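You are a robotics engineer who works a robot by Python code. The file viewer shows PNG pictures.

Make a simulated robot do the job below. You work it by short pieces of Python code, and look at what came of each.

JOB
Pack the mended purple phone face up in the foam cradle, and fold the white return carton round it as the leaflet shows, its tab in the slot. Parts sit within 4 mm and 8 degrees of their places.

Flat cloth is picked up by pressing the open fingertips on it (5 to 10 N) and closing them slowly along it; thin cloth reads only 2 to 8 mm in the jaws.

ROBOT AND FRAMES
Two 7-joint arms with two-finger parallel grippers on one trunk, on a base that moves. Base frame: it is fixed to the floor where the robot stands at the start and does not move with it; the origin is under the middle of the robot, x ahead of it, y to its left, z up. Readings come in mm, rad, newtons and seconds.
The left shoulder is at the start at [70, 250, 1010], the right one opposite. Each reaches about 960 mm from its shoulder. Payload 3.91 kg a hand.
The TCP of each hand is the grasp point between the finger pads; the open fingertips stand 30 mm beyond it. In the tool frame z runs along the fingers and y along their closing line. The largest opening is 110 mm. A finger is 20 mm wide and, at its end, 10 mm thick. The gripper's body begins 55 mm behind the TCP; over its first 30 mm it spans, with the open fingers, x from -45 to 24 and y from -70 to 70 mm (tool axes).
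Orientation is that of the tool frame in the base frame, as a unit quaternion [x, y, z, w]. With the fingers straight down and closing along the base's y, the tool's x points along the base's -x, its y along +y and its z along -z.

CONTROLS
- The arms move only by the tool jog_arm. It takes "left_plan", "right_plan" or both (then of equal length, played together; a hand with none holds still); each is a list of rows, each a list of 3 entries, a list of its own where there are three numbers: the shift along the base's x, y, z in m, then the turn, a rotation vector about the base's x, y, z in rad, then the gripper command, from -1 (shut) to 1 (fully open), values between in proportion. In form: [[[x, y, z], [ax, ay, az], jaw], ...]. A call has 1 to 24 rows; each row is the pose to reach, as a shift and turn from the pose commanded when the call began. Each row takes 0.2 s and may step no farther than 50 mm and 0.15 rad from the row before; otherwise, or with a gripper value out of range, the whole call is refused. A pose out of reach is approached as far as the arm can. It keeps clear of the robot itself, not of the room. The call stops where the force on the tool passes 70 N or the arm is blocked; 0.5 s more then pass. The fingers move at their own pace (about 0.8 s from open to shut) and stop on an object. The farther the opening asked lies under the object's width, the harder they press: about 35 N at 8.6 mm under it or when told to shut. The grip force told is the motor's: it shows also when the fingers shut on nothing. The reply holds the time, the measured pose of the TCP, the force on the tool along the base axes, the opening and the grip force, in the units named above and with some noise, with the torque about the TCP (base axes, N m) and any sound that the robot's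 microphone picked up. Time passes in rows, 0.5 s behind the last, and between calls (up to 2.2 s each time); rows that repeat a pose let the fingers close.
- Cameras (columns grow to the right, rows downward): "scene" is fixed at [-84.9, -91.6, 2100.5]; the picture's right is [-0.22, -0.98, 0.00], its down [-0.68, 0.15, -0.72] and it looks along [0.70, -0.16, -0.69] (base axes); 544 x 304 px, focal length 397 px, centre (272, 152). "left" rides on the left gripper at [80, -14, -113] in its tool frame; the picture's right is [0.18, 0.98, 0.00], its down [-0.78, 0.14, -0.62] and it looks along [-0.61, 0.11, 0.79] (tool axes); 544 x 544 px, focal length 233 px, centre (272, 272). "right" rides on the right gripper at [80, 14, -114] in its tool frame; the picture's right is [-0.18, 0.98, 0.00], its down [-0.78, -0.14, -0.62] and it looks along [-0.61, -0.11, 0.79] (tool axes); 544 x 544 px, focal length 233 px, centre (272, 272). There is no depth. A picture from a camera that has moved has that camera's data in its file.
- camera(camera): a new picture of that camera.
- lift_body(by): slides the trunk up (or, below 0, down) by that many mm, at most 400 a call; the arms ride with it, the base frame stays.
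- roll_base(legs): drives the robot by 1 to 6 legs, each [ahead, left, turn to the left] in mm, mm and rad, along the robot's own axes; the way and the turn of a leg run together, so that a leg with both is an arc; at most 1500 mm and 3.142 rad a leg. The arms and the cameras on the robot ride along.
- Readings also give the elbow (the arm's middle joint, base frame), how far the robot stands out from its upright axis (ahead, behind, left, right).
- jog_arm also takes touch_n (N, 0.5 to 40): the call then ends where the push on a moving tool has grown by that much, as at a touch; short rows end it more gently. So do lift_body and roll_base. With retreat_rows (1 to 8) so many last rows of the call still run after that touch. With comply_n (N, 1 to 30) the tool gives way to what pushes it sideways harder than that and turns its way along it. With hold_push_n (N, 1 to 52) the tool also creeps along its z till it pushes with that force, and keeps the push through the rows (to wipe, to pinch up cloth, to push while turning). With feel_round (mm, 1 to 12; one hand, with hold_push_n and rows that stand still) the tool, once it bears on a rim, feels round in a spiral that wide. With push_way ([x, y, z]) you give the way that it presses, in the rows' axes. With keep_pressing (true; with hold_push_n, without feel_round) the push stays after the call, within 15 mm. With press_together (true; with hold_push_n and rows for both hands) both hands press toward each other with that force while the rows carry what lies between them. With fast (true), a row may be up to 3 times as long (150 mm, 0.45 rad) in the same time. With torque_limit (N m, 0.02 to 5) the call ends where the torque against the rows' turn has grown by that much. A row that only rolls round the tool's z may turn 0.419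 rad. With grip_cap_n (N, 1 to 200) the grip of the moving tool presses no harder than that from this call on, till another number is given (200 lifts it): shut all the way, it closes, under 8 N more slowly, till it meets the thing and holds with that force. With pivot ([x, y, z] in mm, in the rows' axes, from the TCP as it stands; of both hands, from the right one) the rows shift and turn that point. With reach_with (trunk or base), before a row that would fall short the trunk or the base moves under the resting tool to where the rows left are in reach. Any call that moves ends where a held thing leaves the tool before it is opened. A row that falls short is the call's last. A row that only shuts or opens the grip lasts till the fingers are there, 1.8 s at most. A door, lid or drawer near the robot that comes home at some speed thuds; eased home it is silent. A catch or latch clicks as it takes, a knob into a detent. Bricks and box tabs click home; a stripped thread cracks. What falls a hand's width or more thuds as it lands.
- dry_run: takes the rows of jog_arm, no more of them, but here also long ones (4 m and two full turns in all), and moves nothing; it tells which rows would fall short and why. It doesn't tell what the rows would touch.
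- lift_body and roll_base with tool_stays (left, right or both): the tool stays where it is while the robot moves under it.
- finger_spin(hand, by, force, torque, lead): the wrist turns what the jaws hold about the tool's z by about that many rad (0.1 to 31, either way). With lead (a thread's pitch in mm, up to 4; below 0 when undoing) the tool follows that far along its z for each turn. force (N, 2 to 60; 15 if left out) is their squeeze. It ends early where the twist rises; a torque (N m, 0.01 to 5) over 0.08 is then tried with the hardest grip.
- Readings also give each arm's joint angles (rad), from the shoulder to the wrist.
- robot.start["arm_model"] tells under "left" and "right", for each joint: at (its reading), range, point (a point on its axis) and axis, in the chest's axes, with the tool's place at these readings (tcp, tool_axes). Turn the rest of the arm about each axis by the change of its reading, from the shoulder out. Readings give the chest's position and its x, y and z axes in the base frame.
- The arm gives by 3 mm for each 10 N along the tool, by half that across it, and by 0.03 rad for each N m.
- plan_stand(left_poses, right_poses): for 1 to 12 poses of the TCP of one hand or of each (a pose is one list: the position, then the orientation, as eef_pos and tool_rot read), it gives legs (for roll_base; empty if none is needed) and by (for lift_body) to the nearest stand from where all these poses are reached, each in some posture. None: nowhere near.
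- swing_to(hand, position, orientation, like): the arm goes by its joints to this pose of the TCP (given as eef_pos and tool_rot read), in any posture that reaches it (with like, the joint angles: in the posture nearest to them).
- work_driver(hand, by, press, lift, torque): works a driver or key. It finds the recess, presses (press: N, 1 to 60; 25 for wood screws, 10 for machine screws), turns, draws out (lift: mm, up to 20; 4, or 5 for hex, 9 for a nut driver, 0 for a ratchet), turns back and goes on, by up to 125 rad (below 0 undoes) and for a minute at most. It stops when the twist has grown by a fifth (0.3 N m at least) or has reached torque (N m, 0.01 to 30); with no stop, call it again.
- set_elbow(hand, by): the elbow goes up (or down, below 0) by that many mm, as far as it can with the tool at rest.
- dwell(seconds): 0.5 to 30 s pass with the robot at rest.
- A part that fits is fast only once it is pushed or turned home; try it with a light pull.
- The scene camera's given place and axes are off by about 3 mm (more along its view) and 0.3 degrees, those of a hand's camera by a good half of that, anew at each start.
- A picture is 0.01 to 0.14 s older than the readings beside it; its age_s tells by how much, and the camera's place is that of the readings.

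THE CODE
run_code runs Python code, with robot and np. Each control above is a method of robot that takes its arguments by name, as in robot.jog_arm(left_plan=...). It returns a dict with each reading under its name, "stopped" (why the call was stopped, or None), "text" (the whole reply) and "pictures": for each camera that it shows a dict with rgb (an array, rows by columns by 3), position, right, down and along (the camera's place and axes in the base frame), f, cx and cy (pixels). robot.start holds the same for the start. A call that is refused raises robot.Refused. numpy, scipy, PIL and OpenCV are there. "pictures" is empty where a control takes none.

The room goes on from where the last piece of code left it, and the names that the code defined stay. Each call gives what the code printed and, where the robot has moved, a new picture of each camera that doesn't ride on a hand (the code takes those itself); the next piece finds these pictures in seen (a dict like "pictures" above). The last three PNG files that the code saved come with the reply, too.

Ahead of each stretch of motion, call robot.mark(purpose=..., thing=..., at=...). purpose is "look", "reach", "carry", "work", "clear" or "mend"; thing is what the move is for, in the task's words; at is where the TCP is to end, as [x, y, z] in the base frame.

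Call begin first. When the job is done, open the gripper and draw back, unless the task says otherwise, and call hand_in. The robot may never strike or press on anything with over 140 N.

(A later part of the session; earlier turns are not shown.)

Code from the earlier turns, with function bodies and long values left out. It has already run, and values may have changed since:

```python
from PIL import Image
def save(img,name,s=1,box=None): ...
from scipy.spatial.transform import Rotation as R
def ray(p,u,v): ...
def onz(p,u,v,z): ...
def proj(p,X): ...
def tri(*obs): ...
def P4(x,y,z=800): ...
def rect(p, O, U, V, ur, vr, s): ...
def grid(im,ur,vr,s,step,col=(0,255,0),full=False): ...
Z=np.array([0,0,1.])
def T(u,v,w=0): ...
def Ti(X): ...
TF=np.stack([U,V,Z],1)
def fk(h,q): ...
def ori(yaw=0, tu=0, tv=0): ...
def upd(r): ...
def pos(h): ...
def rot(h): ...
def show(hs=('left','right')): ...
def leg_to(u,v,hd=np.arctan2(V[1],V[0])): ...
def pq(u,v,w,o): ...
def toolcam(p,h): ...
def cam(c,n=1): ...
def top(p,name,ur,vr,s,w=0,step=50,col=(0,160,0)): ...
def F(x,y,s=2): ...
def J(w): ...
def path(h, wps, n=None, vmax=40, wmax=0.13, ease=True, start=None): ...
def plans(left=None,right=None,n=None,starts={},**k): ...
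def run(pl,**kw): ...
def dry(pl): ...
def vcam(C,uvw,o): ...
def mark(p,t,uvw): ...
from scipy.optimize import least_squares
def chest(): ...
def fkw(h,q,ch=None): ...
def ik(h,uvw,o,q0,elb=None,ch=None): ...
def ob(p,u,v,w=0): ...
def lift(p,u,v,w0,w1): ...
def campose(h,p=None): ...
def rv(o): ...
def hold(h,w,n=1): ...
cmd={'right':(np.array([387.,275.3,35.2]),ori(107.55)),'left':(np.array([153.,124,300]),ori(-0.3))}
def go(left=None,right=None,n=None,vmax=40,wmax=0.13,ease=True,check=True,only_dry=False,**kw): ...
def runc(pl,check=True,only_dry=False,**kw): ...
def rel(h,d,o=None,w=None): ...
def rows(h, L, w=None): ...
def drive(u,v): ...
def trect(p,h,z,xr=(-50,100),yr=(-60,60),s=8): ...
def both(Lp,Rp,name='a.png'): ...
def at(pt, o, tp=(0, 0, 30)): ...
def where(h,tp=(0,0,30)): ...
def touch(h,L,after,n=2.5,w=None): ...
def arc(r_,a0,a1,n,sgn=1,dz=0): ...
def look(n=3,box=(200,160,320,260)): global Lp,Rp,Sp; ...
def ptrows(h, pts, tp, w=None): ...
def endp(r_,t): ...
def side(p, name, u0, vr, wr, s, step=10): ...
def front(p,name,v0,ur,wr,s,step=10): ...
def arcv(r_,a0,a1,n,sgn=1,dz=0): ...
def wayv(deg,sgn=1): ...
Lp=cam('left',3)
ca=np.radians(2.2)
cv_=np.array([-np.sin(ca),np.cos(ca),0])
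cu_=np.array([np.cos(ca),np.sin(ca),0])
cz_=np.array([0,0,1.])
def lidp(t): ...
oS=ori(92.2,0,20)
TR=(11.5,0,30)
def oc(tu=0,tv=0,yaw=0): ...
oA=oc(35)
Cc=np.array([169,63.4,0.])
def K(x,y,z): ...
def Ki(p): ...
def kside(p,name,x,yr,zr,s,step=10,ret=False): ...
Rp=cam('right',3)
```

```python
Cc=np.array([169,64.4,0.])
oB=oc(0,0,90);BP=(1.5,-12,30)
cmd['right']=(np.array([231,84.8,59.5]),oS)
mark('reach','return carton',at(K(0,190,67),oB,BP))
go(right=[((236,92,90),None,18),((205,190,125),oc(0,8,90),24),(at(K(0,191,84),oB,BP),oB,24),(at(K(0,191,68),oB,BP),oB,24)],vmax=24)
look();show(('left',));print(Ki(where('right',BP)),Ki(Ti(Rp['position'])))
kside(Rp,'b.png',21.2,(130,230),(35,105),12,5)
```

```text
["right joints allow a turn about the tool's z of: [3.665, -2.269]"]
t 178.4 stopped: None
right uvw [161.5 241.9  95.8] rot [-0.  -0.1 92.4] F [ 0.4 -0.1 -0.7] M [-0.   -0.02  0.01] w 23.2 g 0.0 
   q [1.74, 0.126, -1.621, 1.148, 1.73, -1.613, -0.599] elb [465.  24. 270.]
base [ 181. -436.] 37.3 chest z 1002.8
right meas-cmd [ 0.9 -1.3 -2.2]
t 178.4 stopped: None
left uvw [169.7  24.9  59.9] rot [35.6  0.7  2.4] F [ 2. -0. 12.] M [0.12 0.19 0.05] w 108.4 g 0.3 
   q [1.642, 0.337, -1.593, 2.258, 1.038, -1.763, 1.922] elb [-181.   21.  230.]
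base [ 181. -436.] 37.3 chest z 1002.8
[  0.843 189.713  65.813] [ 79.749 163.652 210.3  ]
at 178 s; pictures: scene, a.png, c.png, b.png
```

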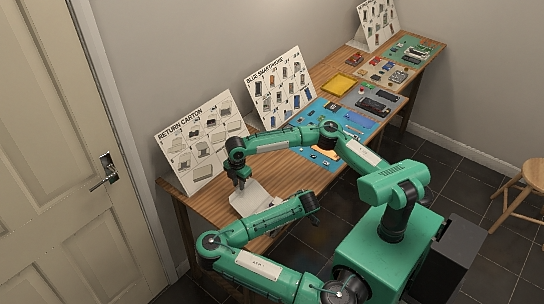

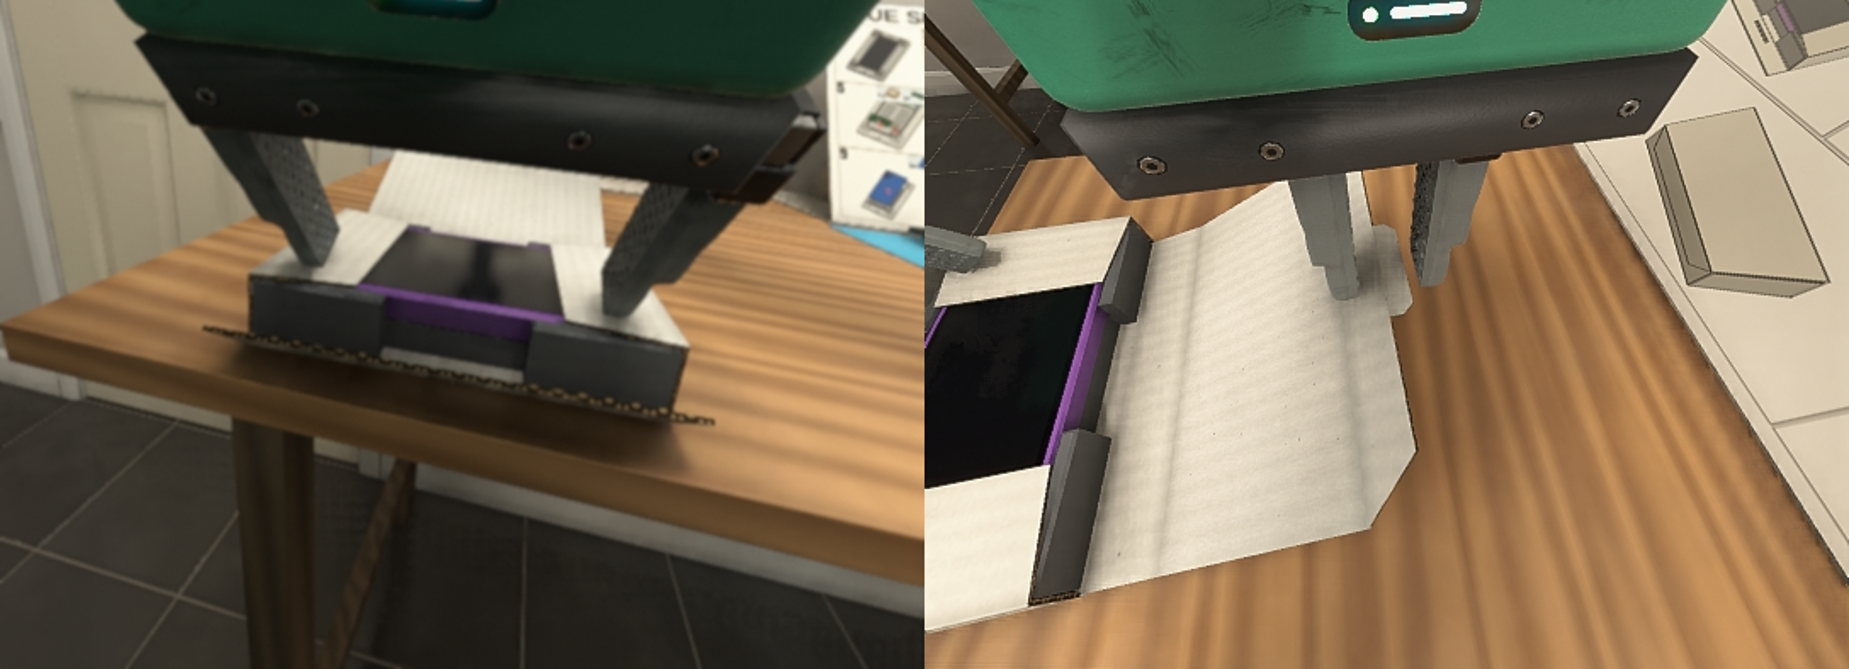

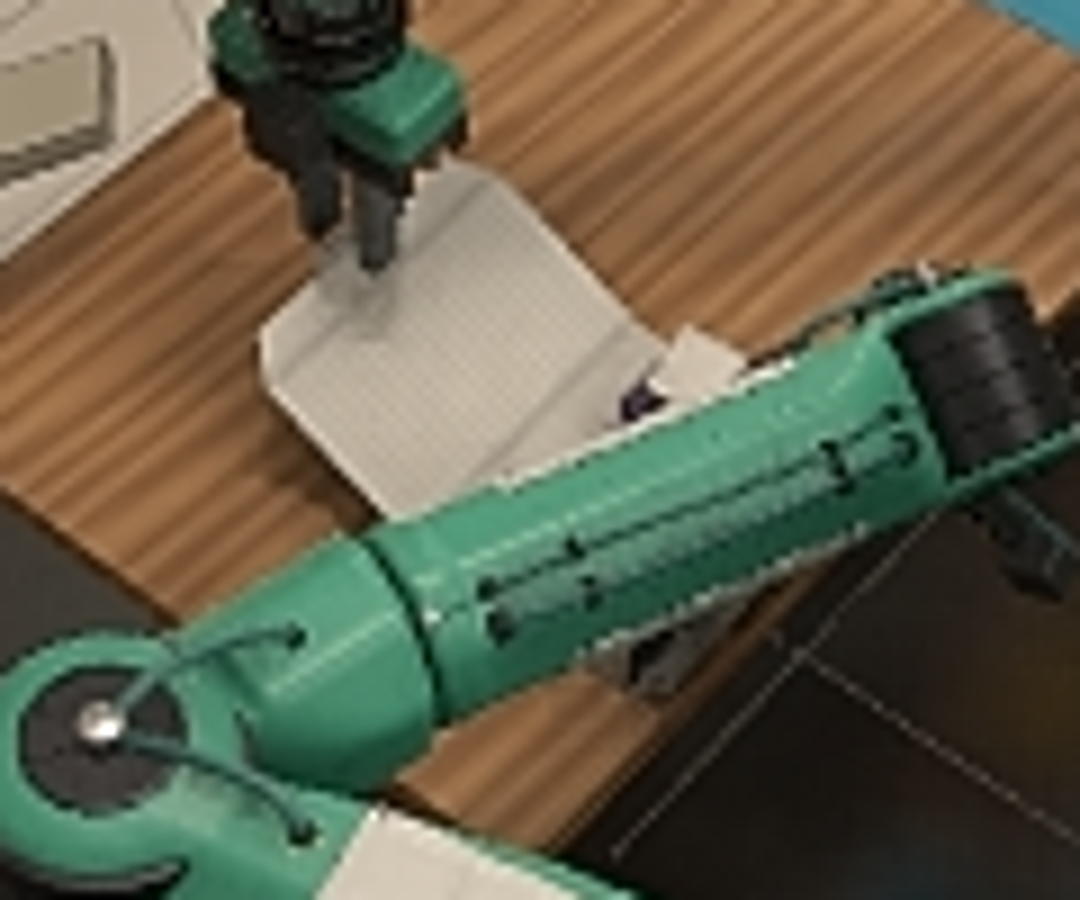

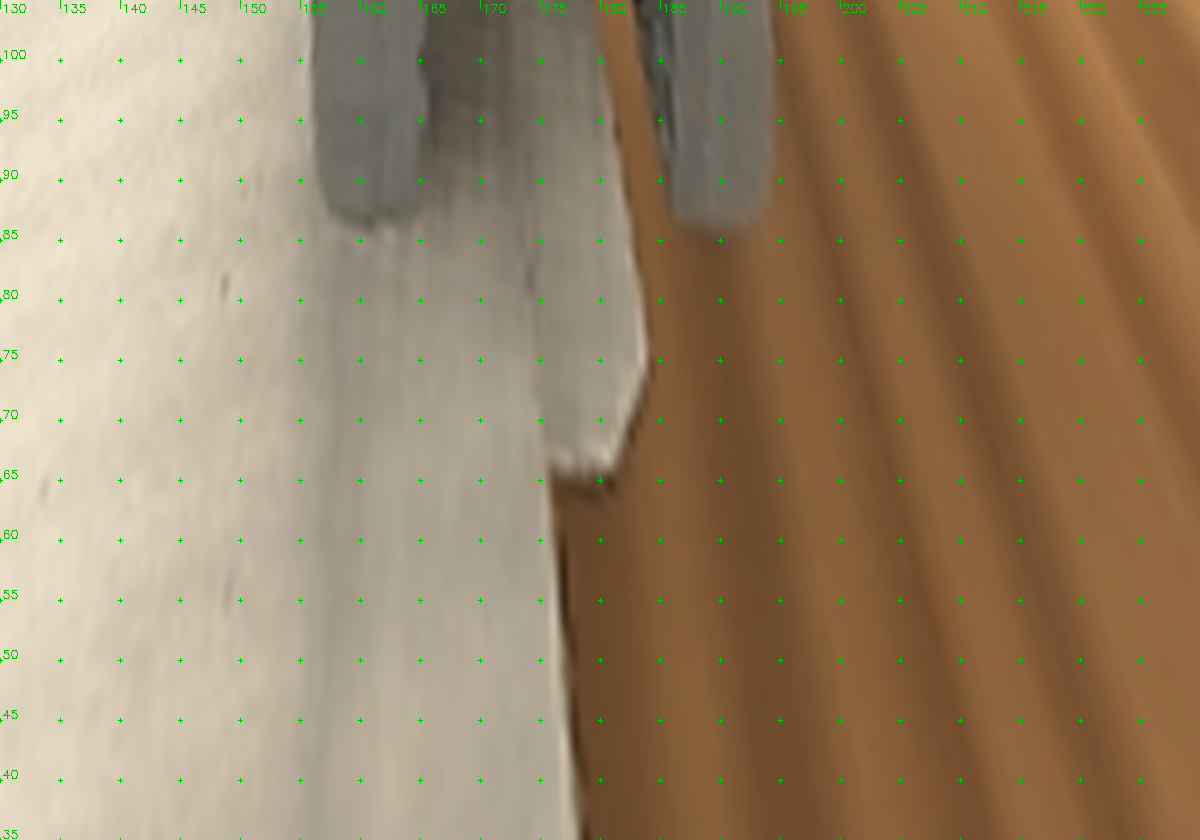

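```python
import inspect
look()
show()
```

```text
t 178.4 stopped: None
left uvw [169.7  24.9  59.9] rot [35.6  0.7  2.4] F [ 2. -0. 12.] M [0.12 0.19 0.05] w 108.4 g 0.3 
   q [1.642, 0.337, -1.593, 2.258, 1.038, -1.763, 1.922] elb [-181.   21.  230.]
right uvw [161.5 241.9  95.8] rot [-0.  -0.1 92.4] F [ 0.4 -0.1 -0.7] M [-0.   -0.02  0.01] w 23.2 g 0.0 
   q [1.74, 0.126, -1.621, 1.148, 1.73, -1.613, -0.599] elb [465.  24. 270.]
base [ 181. -436.] 37.3 chest z 1002.8
at 178 s; pictures: a.png, c.png
```

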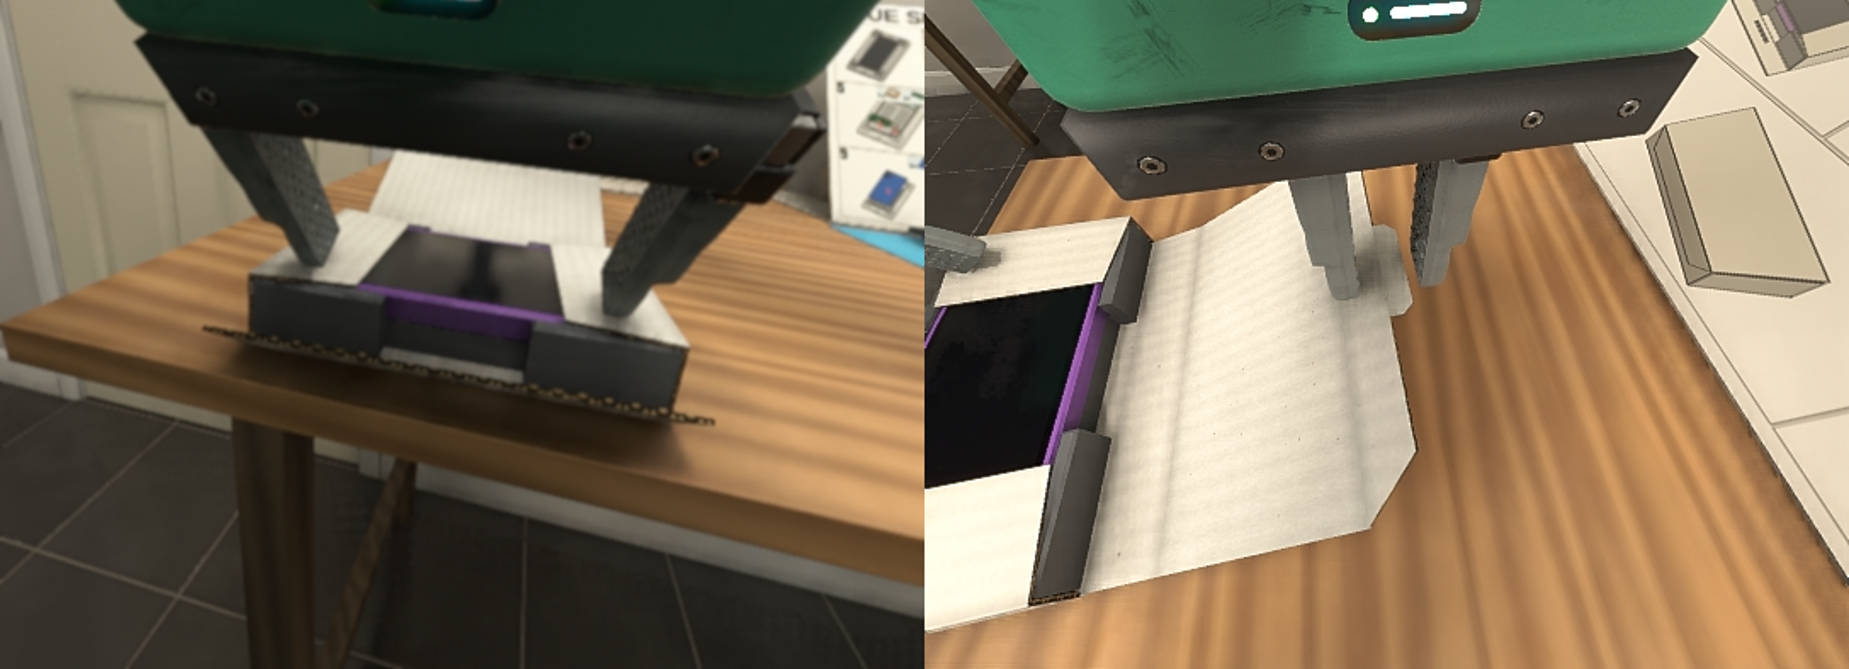

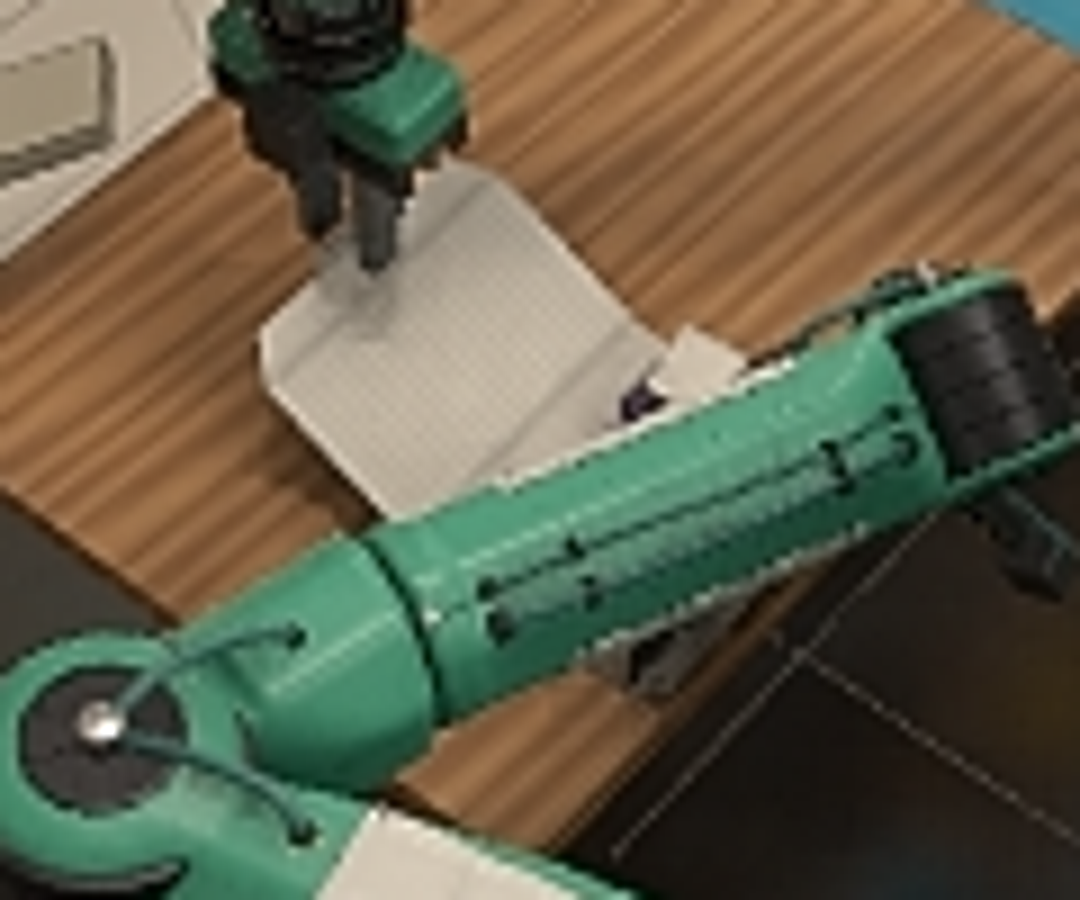

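```python
Rp=cam('right',6)
save(Rp['rgb'],'a.png',8,(180,150,340,290))
top(Sp,'b.png',(20,460),(400,720),3,0,1000)
print(Rp['rgb'].shape)
```

```text
(544, 544, 3)
at 178 s; pictures: a.png, b.png
```

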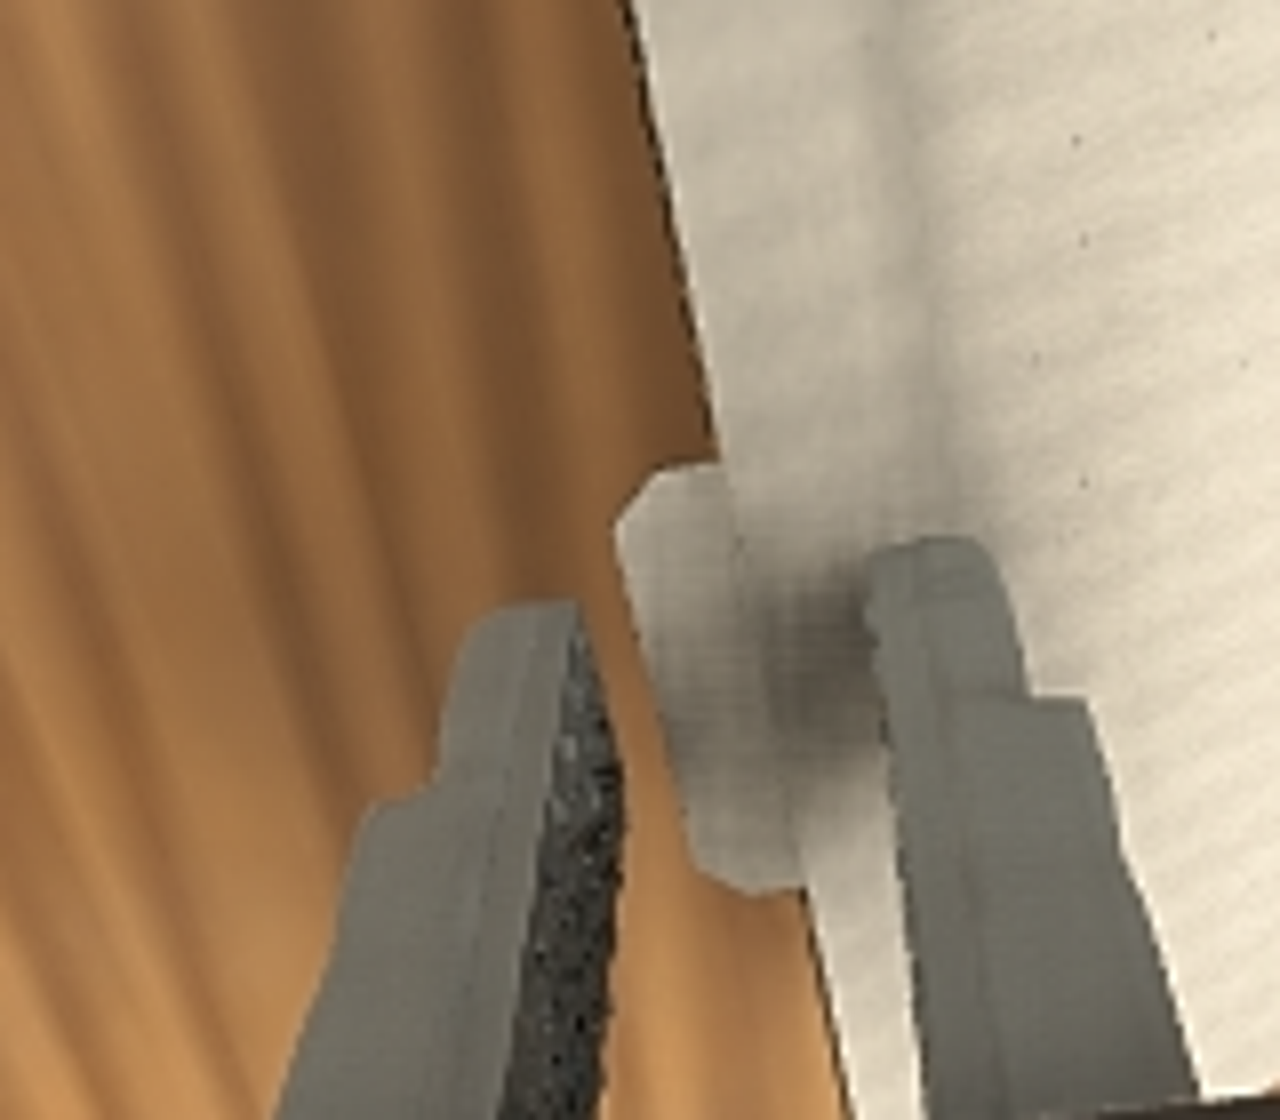

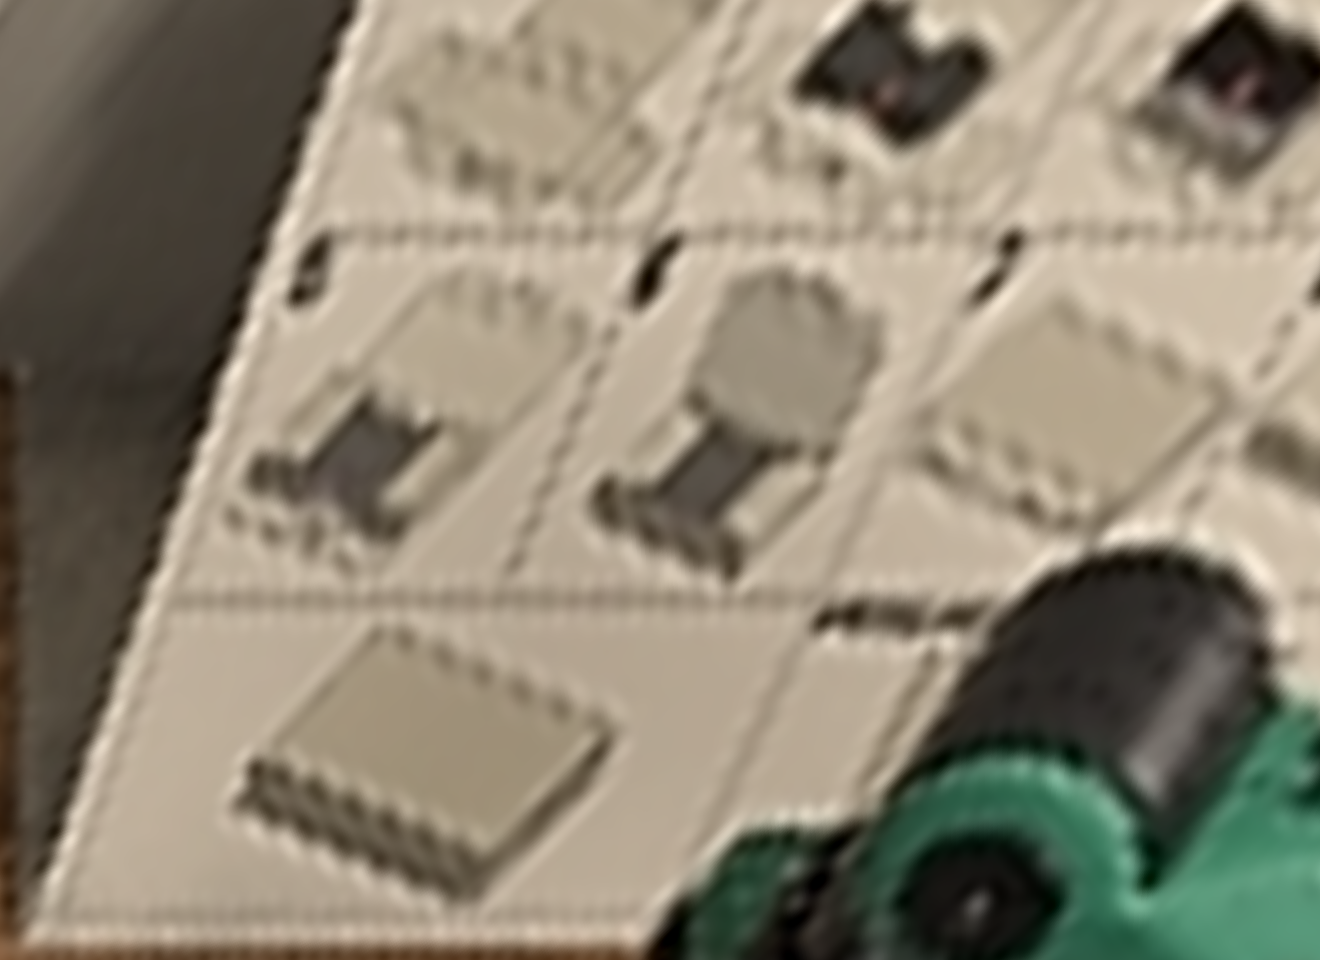

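```python
def BPw(W): return (1.5,-W/2,30)
def pol(r_,a,dy=0,dz=0): return K(0,46.2+r_*np.cos(np.radians(a))+dy,1.2+r_*np.sin(np.radians(a))+dz)
pts=[(K(0,194,64),oB,40),(K(0,190,58),),(K(0,186.5,57),)]
for a in [26.5,29,32.5,37,42,47,52,56,59,60]:
    pts.append((pol(153.2-(a-25)/35*1.0,a,0.5,-9),))
mark('work','lid of the white return carton',at(pts[-1][0],oB,BPw(40)))
r=runc({'right':ptrows('right',pts,BPw(40))})
print(Ki(where('right',BPw(40))).round(1))
look()
kside(Rp,'b.png',81.8,(20,200),(0,160),6)
```

```text
["right joints allow a turn about the tool's z of: [3.84, -2.618]"]
t 181.2 stopped: None
right uvw [164.3 166.5 154.3] rot [ 0.  -0.3 92.4] F [-0.2  0.8 -0.1] M [ 0.03  0.   -0.03] w 40.4 g 0.3 
   q [1.838, 0.218, -1.576, 1.421, 1.815, -1.66, -0.407] elb [502.  13. 307.]
base [ 181. -436.] 37.3 chest z 1002.6
right meas-cmd [ 0.8 -0.5  0.3]
[  0.8 122.3 124.4]
at 181 s; pictures: scene, a.png, c.png, b.png
```

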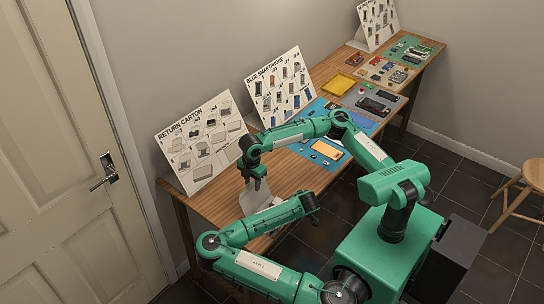

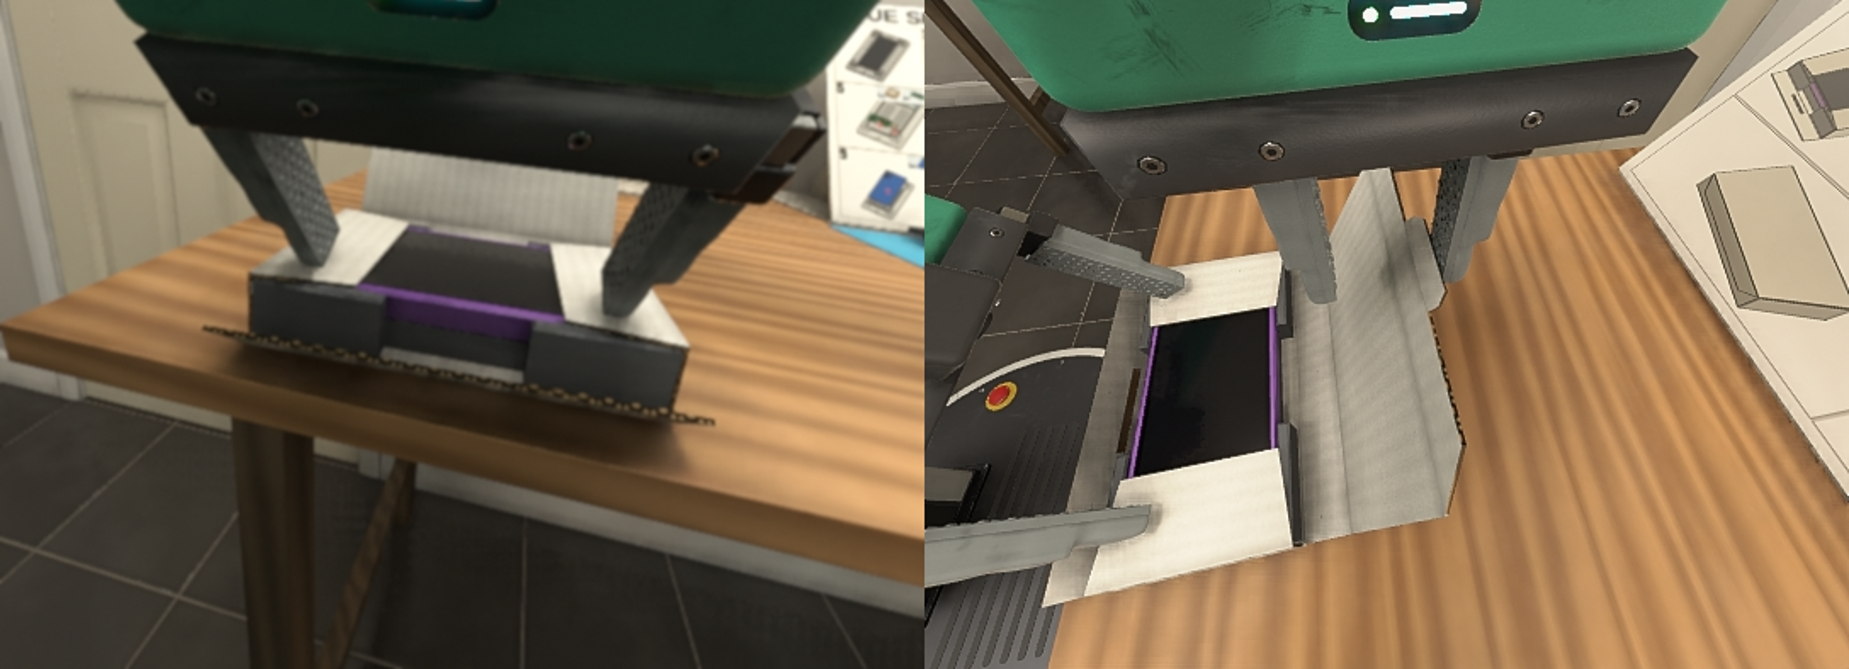

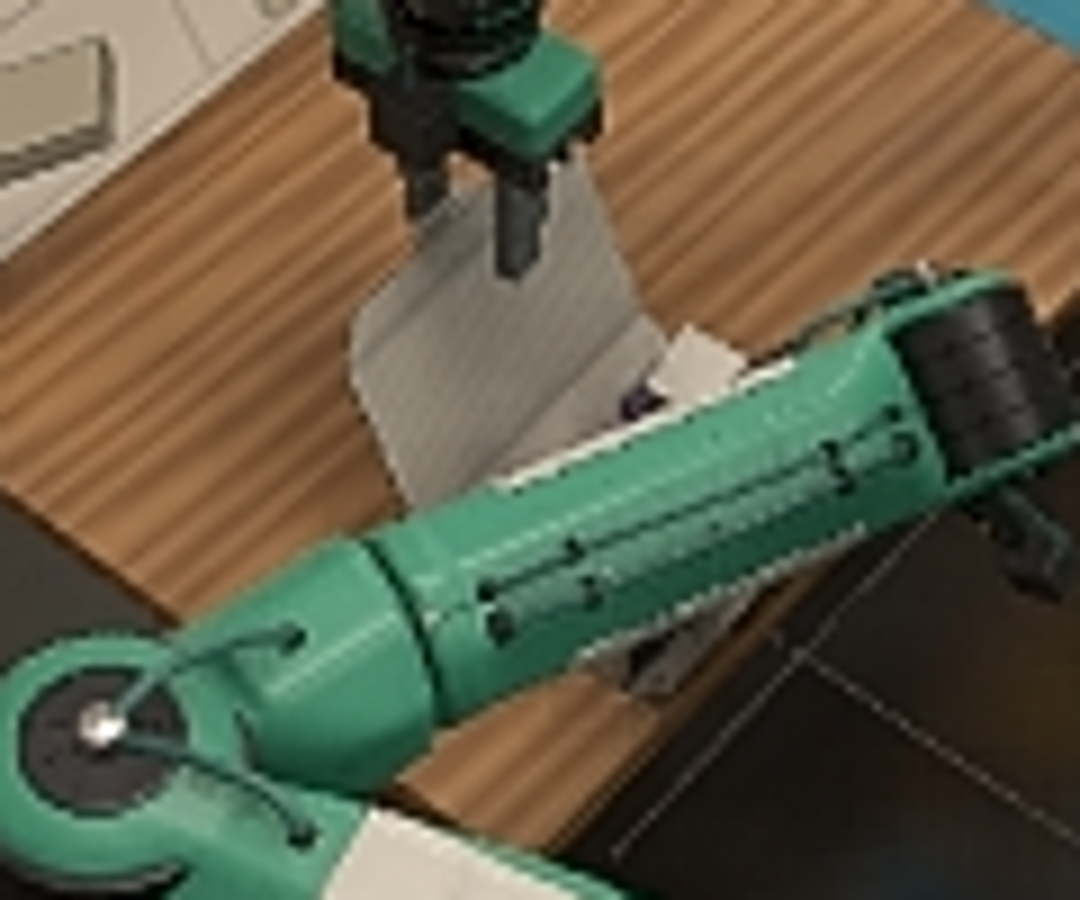

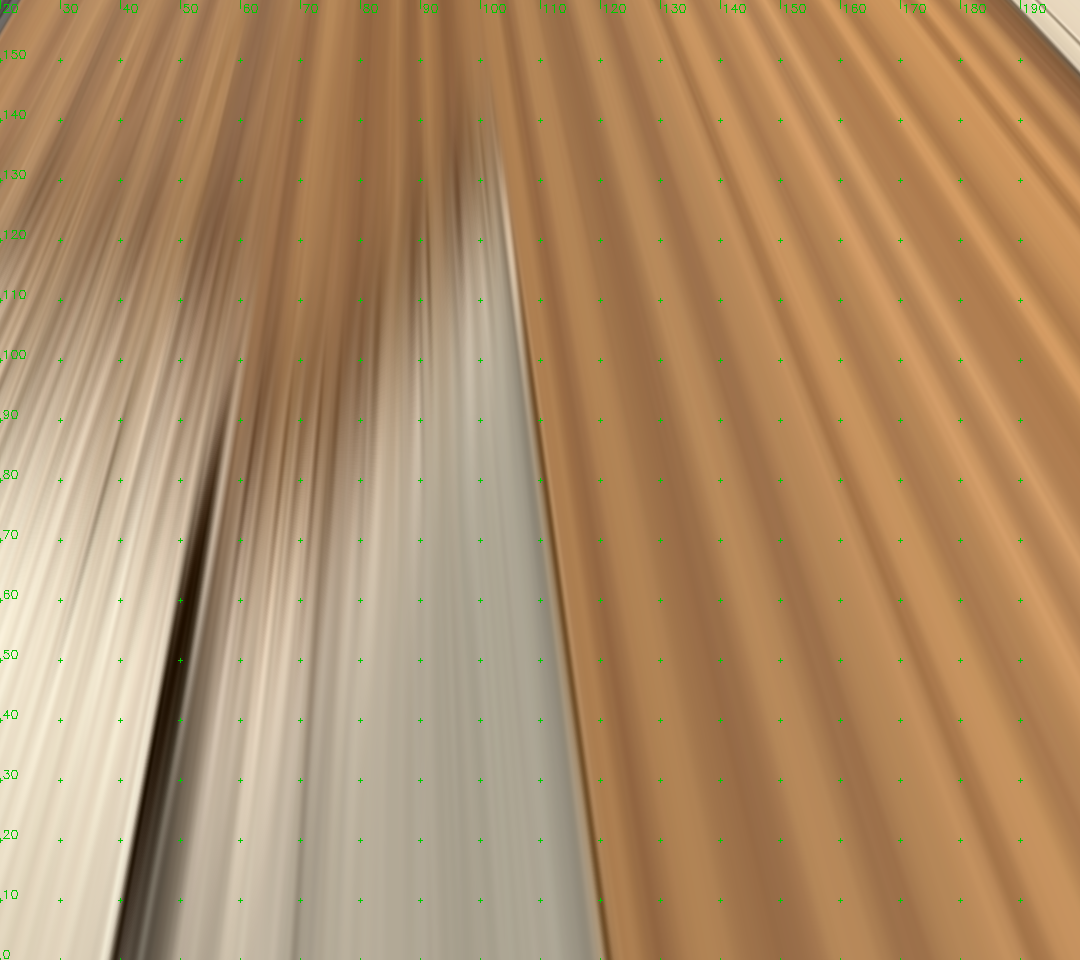

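```python
Rp=cam('right',8)
def crop(p,name,box,s,step=10):
    im=np.array(Image.fromarray(p['rgb'][box[1]:box[3],box[0]:box[2]]).resize(((box[2]-box[0])*s,(box[3]-box[1])*s),Image.BICUBIC))
    import cv2
    for x in range((box[0]//step+1)*step,box[2],step):
        cv2.putText(im,str(x),(int((x-box[0])*s)-12,12),0,0.4,(0,200,0),1)
        for y in range((box[1]//step+1)*step,box[3],step): cv2.circle(im,(int((x-box[0])*s),int((y-box[1])*s)),1,(0,200,0),-1)
    for y in range((box[1]//step+1)*step,box[3],step): cv2.putText(im,str(y),(0,int((y-box[1])*s)+4),0,0.4,(0,200,0),1)
    save(im,name)
crop(Rp,'a.png',(210,180,330,310),9)
crop(Rp,'b.png',(210,60,350,180),8)
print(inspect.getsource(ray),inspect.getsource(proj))
```

```text
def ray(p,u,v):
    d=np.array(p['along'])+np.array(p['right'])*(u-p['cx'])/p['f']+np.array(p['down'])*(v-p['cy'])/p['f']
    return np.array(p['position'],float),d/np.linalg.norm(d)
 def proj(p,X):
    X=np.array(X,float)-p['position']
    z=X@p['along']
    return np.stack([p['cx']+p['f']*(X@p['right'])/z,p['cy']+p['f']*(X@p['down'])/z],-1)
at 181 s; pictures: a.png, b.png
```

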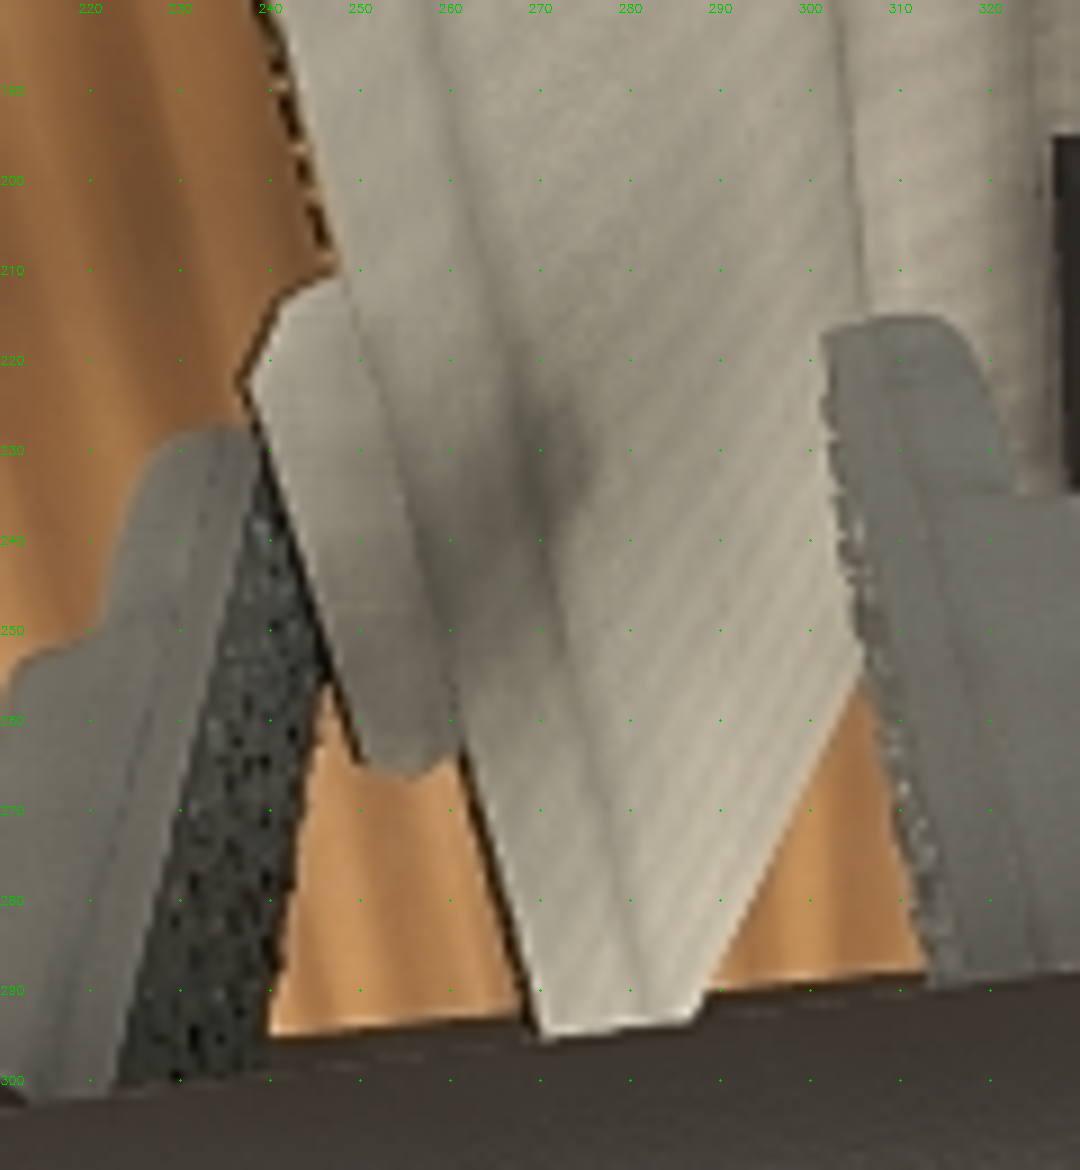

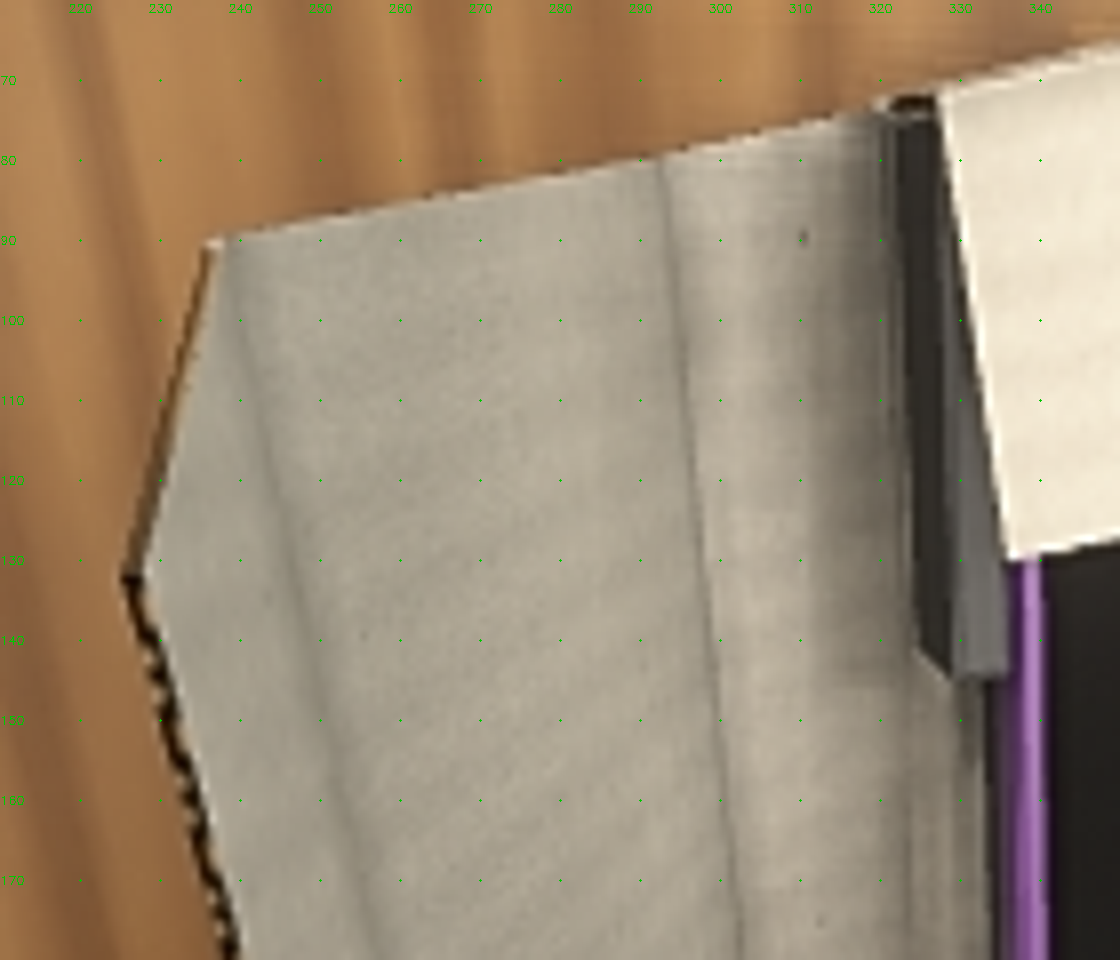

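```python
def onx(p,u,v,x):
    o,d=ray(p,u,v);o=Ki(Ti(o));d=Ki(Ti(np.array(p['position'])+d))-o
    return o+d*(x-o[0])/d[0]
def ony(p,u,v,y):
    o,d=ray(p,u,v);o=Ki(Ti(o));d=Ki(Ti(np.array(p['position'])+d))-o
    return o+d*(y-o[1])/d[1]
def pair(p,a,b,wd):
    # two points of equal y,z separated by wd in x
    o=Ki(Ti(np.array(p['position'])));ds=[]
    for u,v in(a,b):
        _,d=ray(p,u,v);d=Ki(Ti(np.array(p['position'])+d))-o;ds.append(d/np.hypot(d[1],d[2]))
    t=wd/abs(ds[0][0]-ds[1][0]);return (o+t*ds[0]).round(1),(o+t*ds[1]).round(1)
print('cam',Ki(Ti(np.array(Rp['position']))).round(1))
print('root',onx(Rp,248.3,210.7,21.25).round(1),onx(Rp,261.5,263.5,-21.25).round(1),pair(Rp,(248.3,210.7),(261.5,263.5),42.5))
print('tip',ony(Rp,236.7,222,122.4).round(1),ony(Rp,249,264.5,122.4).round(1))
print('chamfer',onx(Rp,228,131.5,67.8).round(1))
for z in (30,28,25,20):
    print(z,[proj(Rp,pos('right')+rot('right').apply([x,y,z])).round(1) for x in(11.5,-8.5) for y in(-20.2,20.2)])
def chain(a):
    L=[31,94,21.5,9.7];P=[np.array([46.2,1.2])]
    for l,t in zip(L,np.radians(a)): P.append(P[-1]+l*np.array([np.cos(t),np.sin(t)]))
    return np.array(P)
def lineres(p,yz,pts_):
    A=proj(p,T(*K(-50,*yz)));B=proj(p,T(*K(50,*yz)));n=np.array([-(B-A)[1],(B-A)[0]]);n/=np.linalg.norm(n)
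    return [(np.array(q)-A)@n for q in pts_]
def f(a):
    P=chain(a);off=lambda i,t:P[i]+0.75*np.array([-np.sin(np.radians(t)),np.cos(np.radians(t))])
    return np.r_[lineres(Rp,off(1,a[1]),[(292.5,80),(302.5,175),(306,214)]),lineres(Rp,off(2,a[1]),[(238.5,92),(257,178),(281,290)]),lineres(Rp,off(3,a[2]),[(228,131.5),(248.3,210.7),(270,293)]),lineres(Rp,off(4,a[3]),[(238,222),(250,264.5)])]
s=least_squares(f,[40,65,65,40]);print(s.x.round(1),s.fun.round(1),chain(s.x).round(1))
```

```text
cam [ 78.7  86.8 268.1]
root [ 21.2 113.3 125.5] [-21.2 113.4 125.5] (array([ 21.3, 113.3, 125.5]), array([-21.2, 113.4, 125.5]))
tip [ 15.5 122.4 126.8] [-19.1 122.4 127.7]
chamfer [ 67.8 109.5 146.3]
30 [array([238.8, 226.7]), array([298. , 216.7]), array([246. , 251.1]), array([301.2, 242.5])]
28 [array([238.4, 228.1]), array([298.3, 218. ]), array([245.8, 252.6]), array([301.4, 244. ])]
25 [array([237.9, 230.2]), array([298.7, 220.1]), array([245.4, 254.9]), array([301.9, 246.2])]
20 [array([237. , 233.9]), array([299.4, 223.6]), array([244.8, 258.9]), array([302.6, 250.2])]
[38.4 67.7 70.2 45.9] [-0.5  0.4  0.2 -0.3  0.1  0.4 -0.3 -0.1  0.6  0.2 -0.2] [[ 46.2   1.2]
 [ 70.5  20.5]
 [106.2 107.4]
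 [113.4 127.7]
 [120.2 134.6]]
at 181 s; pictures: none, as the robot has not moved
```

```python
c0=Ki(cmd['right'][0]);print(c0)
mark('reach','tab of the white return carton',K(c0[0],c0[1]+12,c0[2]+3))
pts=[]
for W,dy,dz in [(35,1,0.5),(29,2.5,1),(23,4.5,1.5),(17,6.5,2),(12,8.5,2.3),(6,10.5,2.6),(0,12,2.8),(0,12,2.8)]:
    pts.append((K(c0[0],c0[1]+dy,c0[2]+dz),oB,W))
r=runc({'right':ptrows('right',pts,(0,0,0))},grip_cap_n=20)
print(Ki(where('right',BPw(0))).round(1))
look();Rp=cam('right',8)
crop(Rp,'b.png',(210,180,330,310),9)
```

```text
[ -1.5   102.8   154.009]
["right joints allow a turn about the tool's z of: [3.84, -2.443]"]
t 183.0 stopped: None
right uvw [847.2 542.2 802.6] rot [-0.1  0.  92.1] F [-0.3  0.7 -0.8] M [ 0.03 -0.01  0.13] w 1.1 g 18.6 
   q [1.836, 0.201, -1.573, 1.368, 1.813, -1.672, -0.436] elb [1178.  379.  952.]
base [863. -72.] 37.3 chest z 1002.6
right meas-cmd [684.1 363.1 645.8]
[697.5 451.3 772.6]
at 183 s; pictures: scene, a.png, c.png, b.png
```

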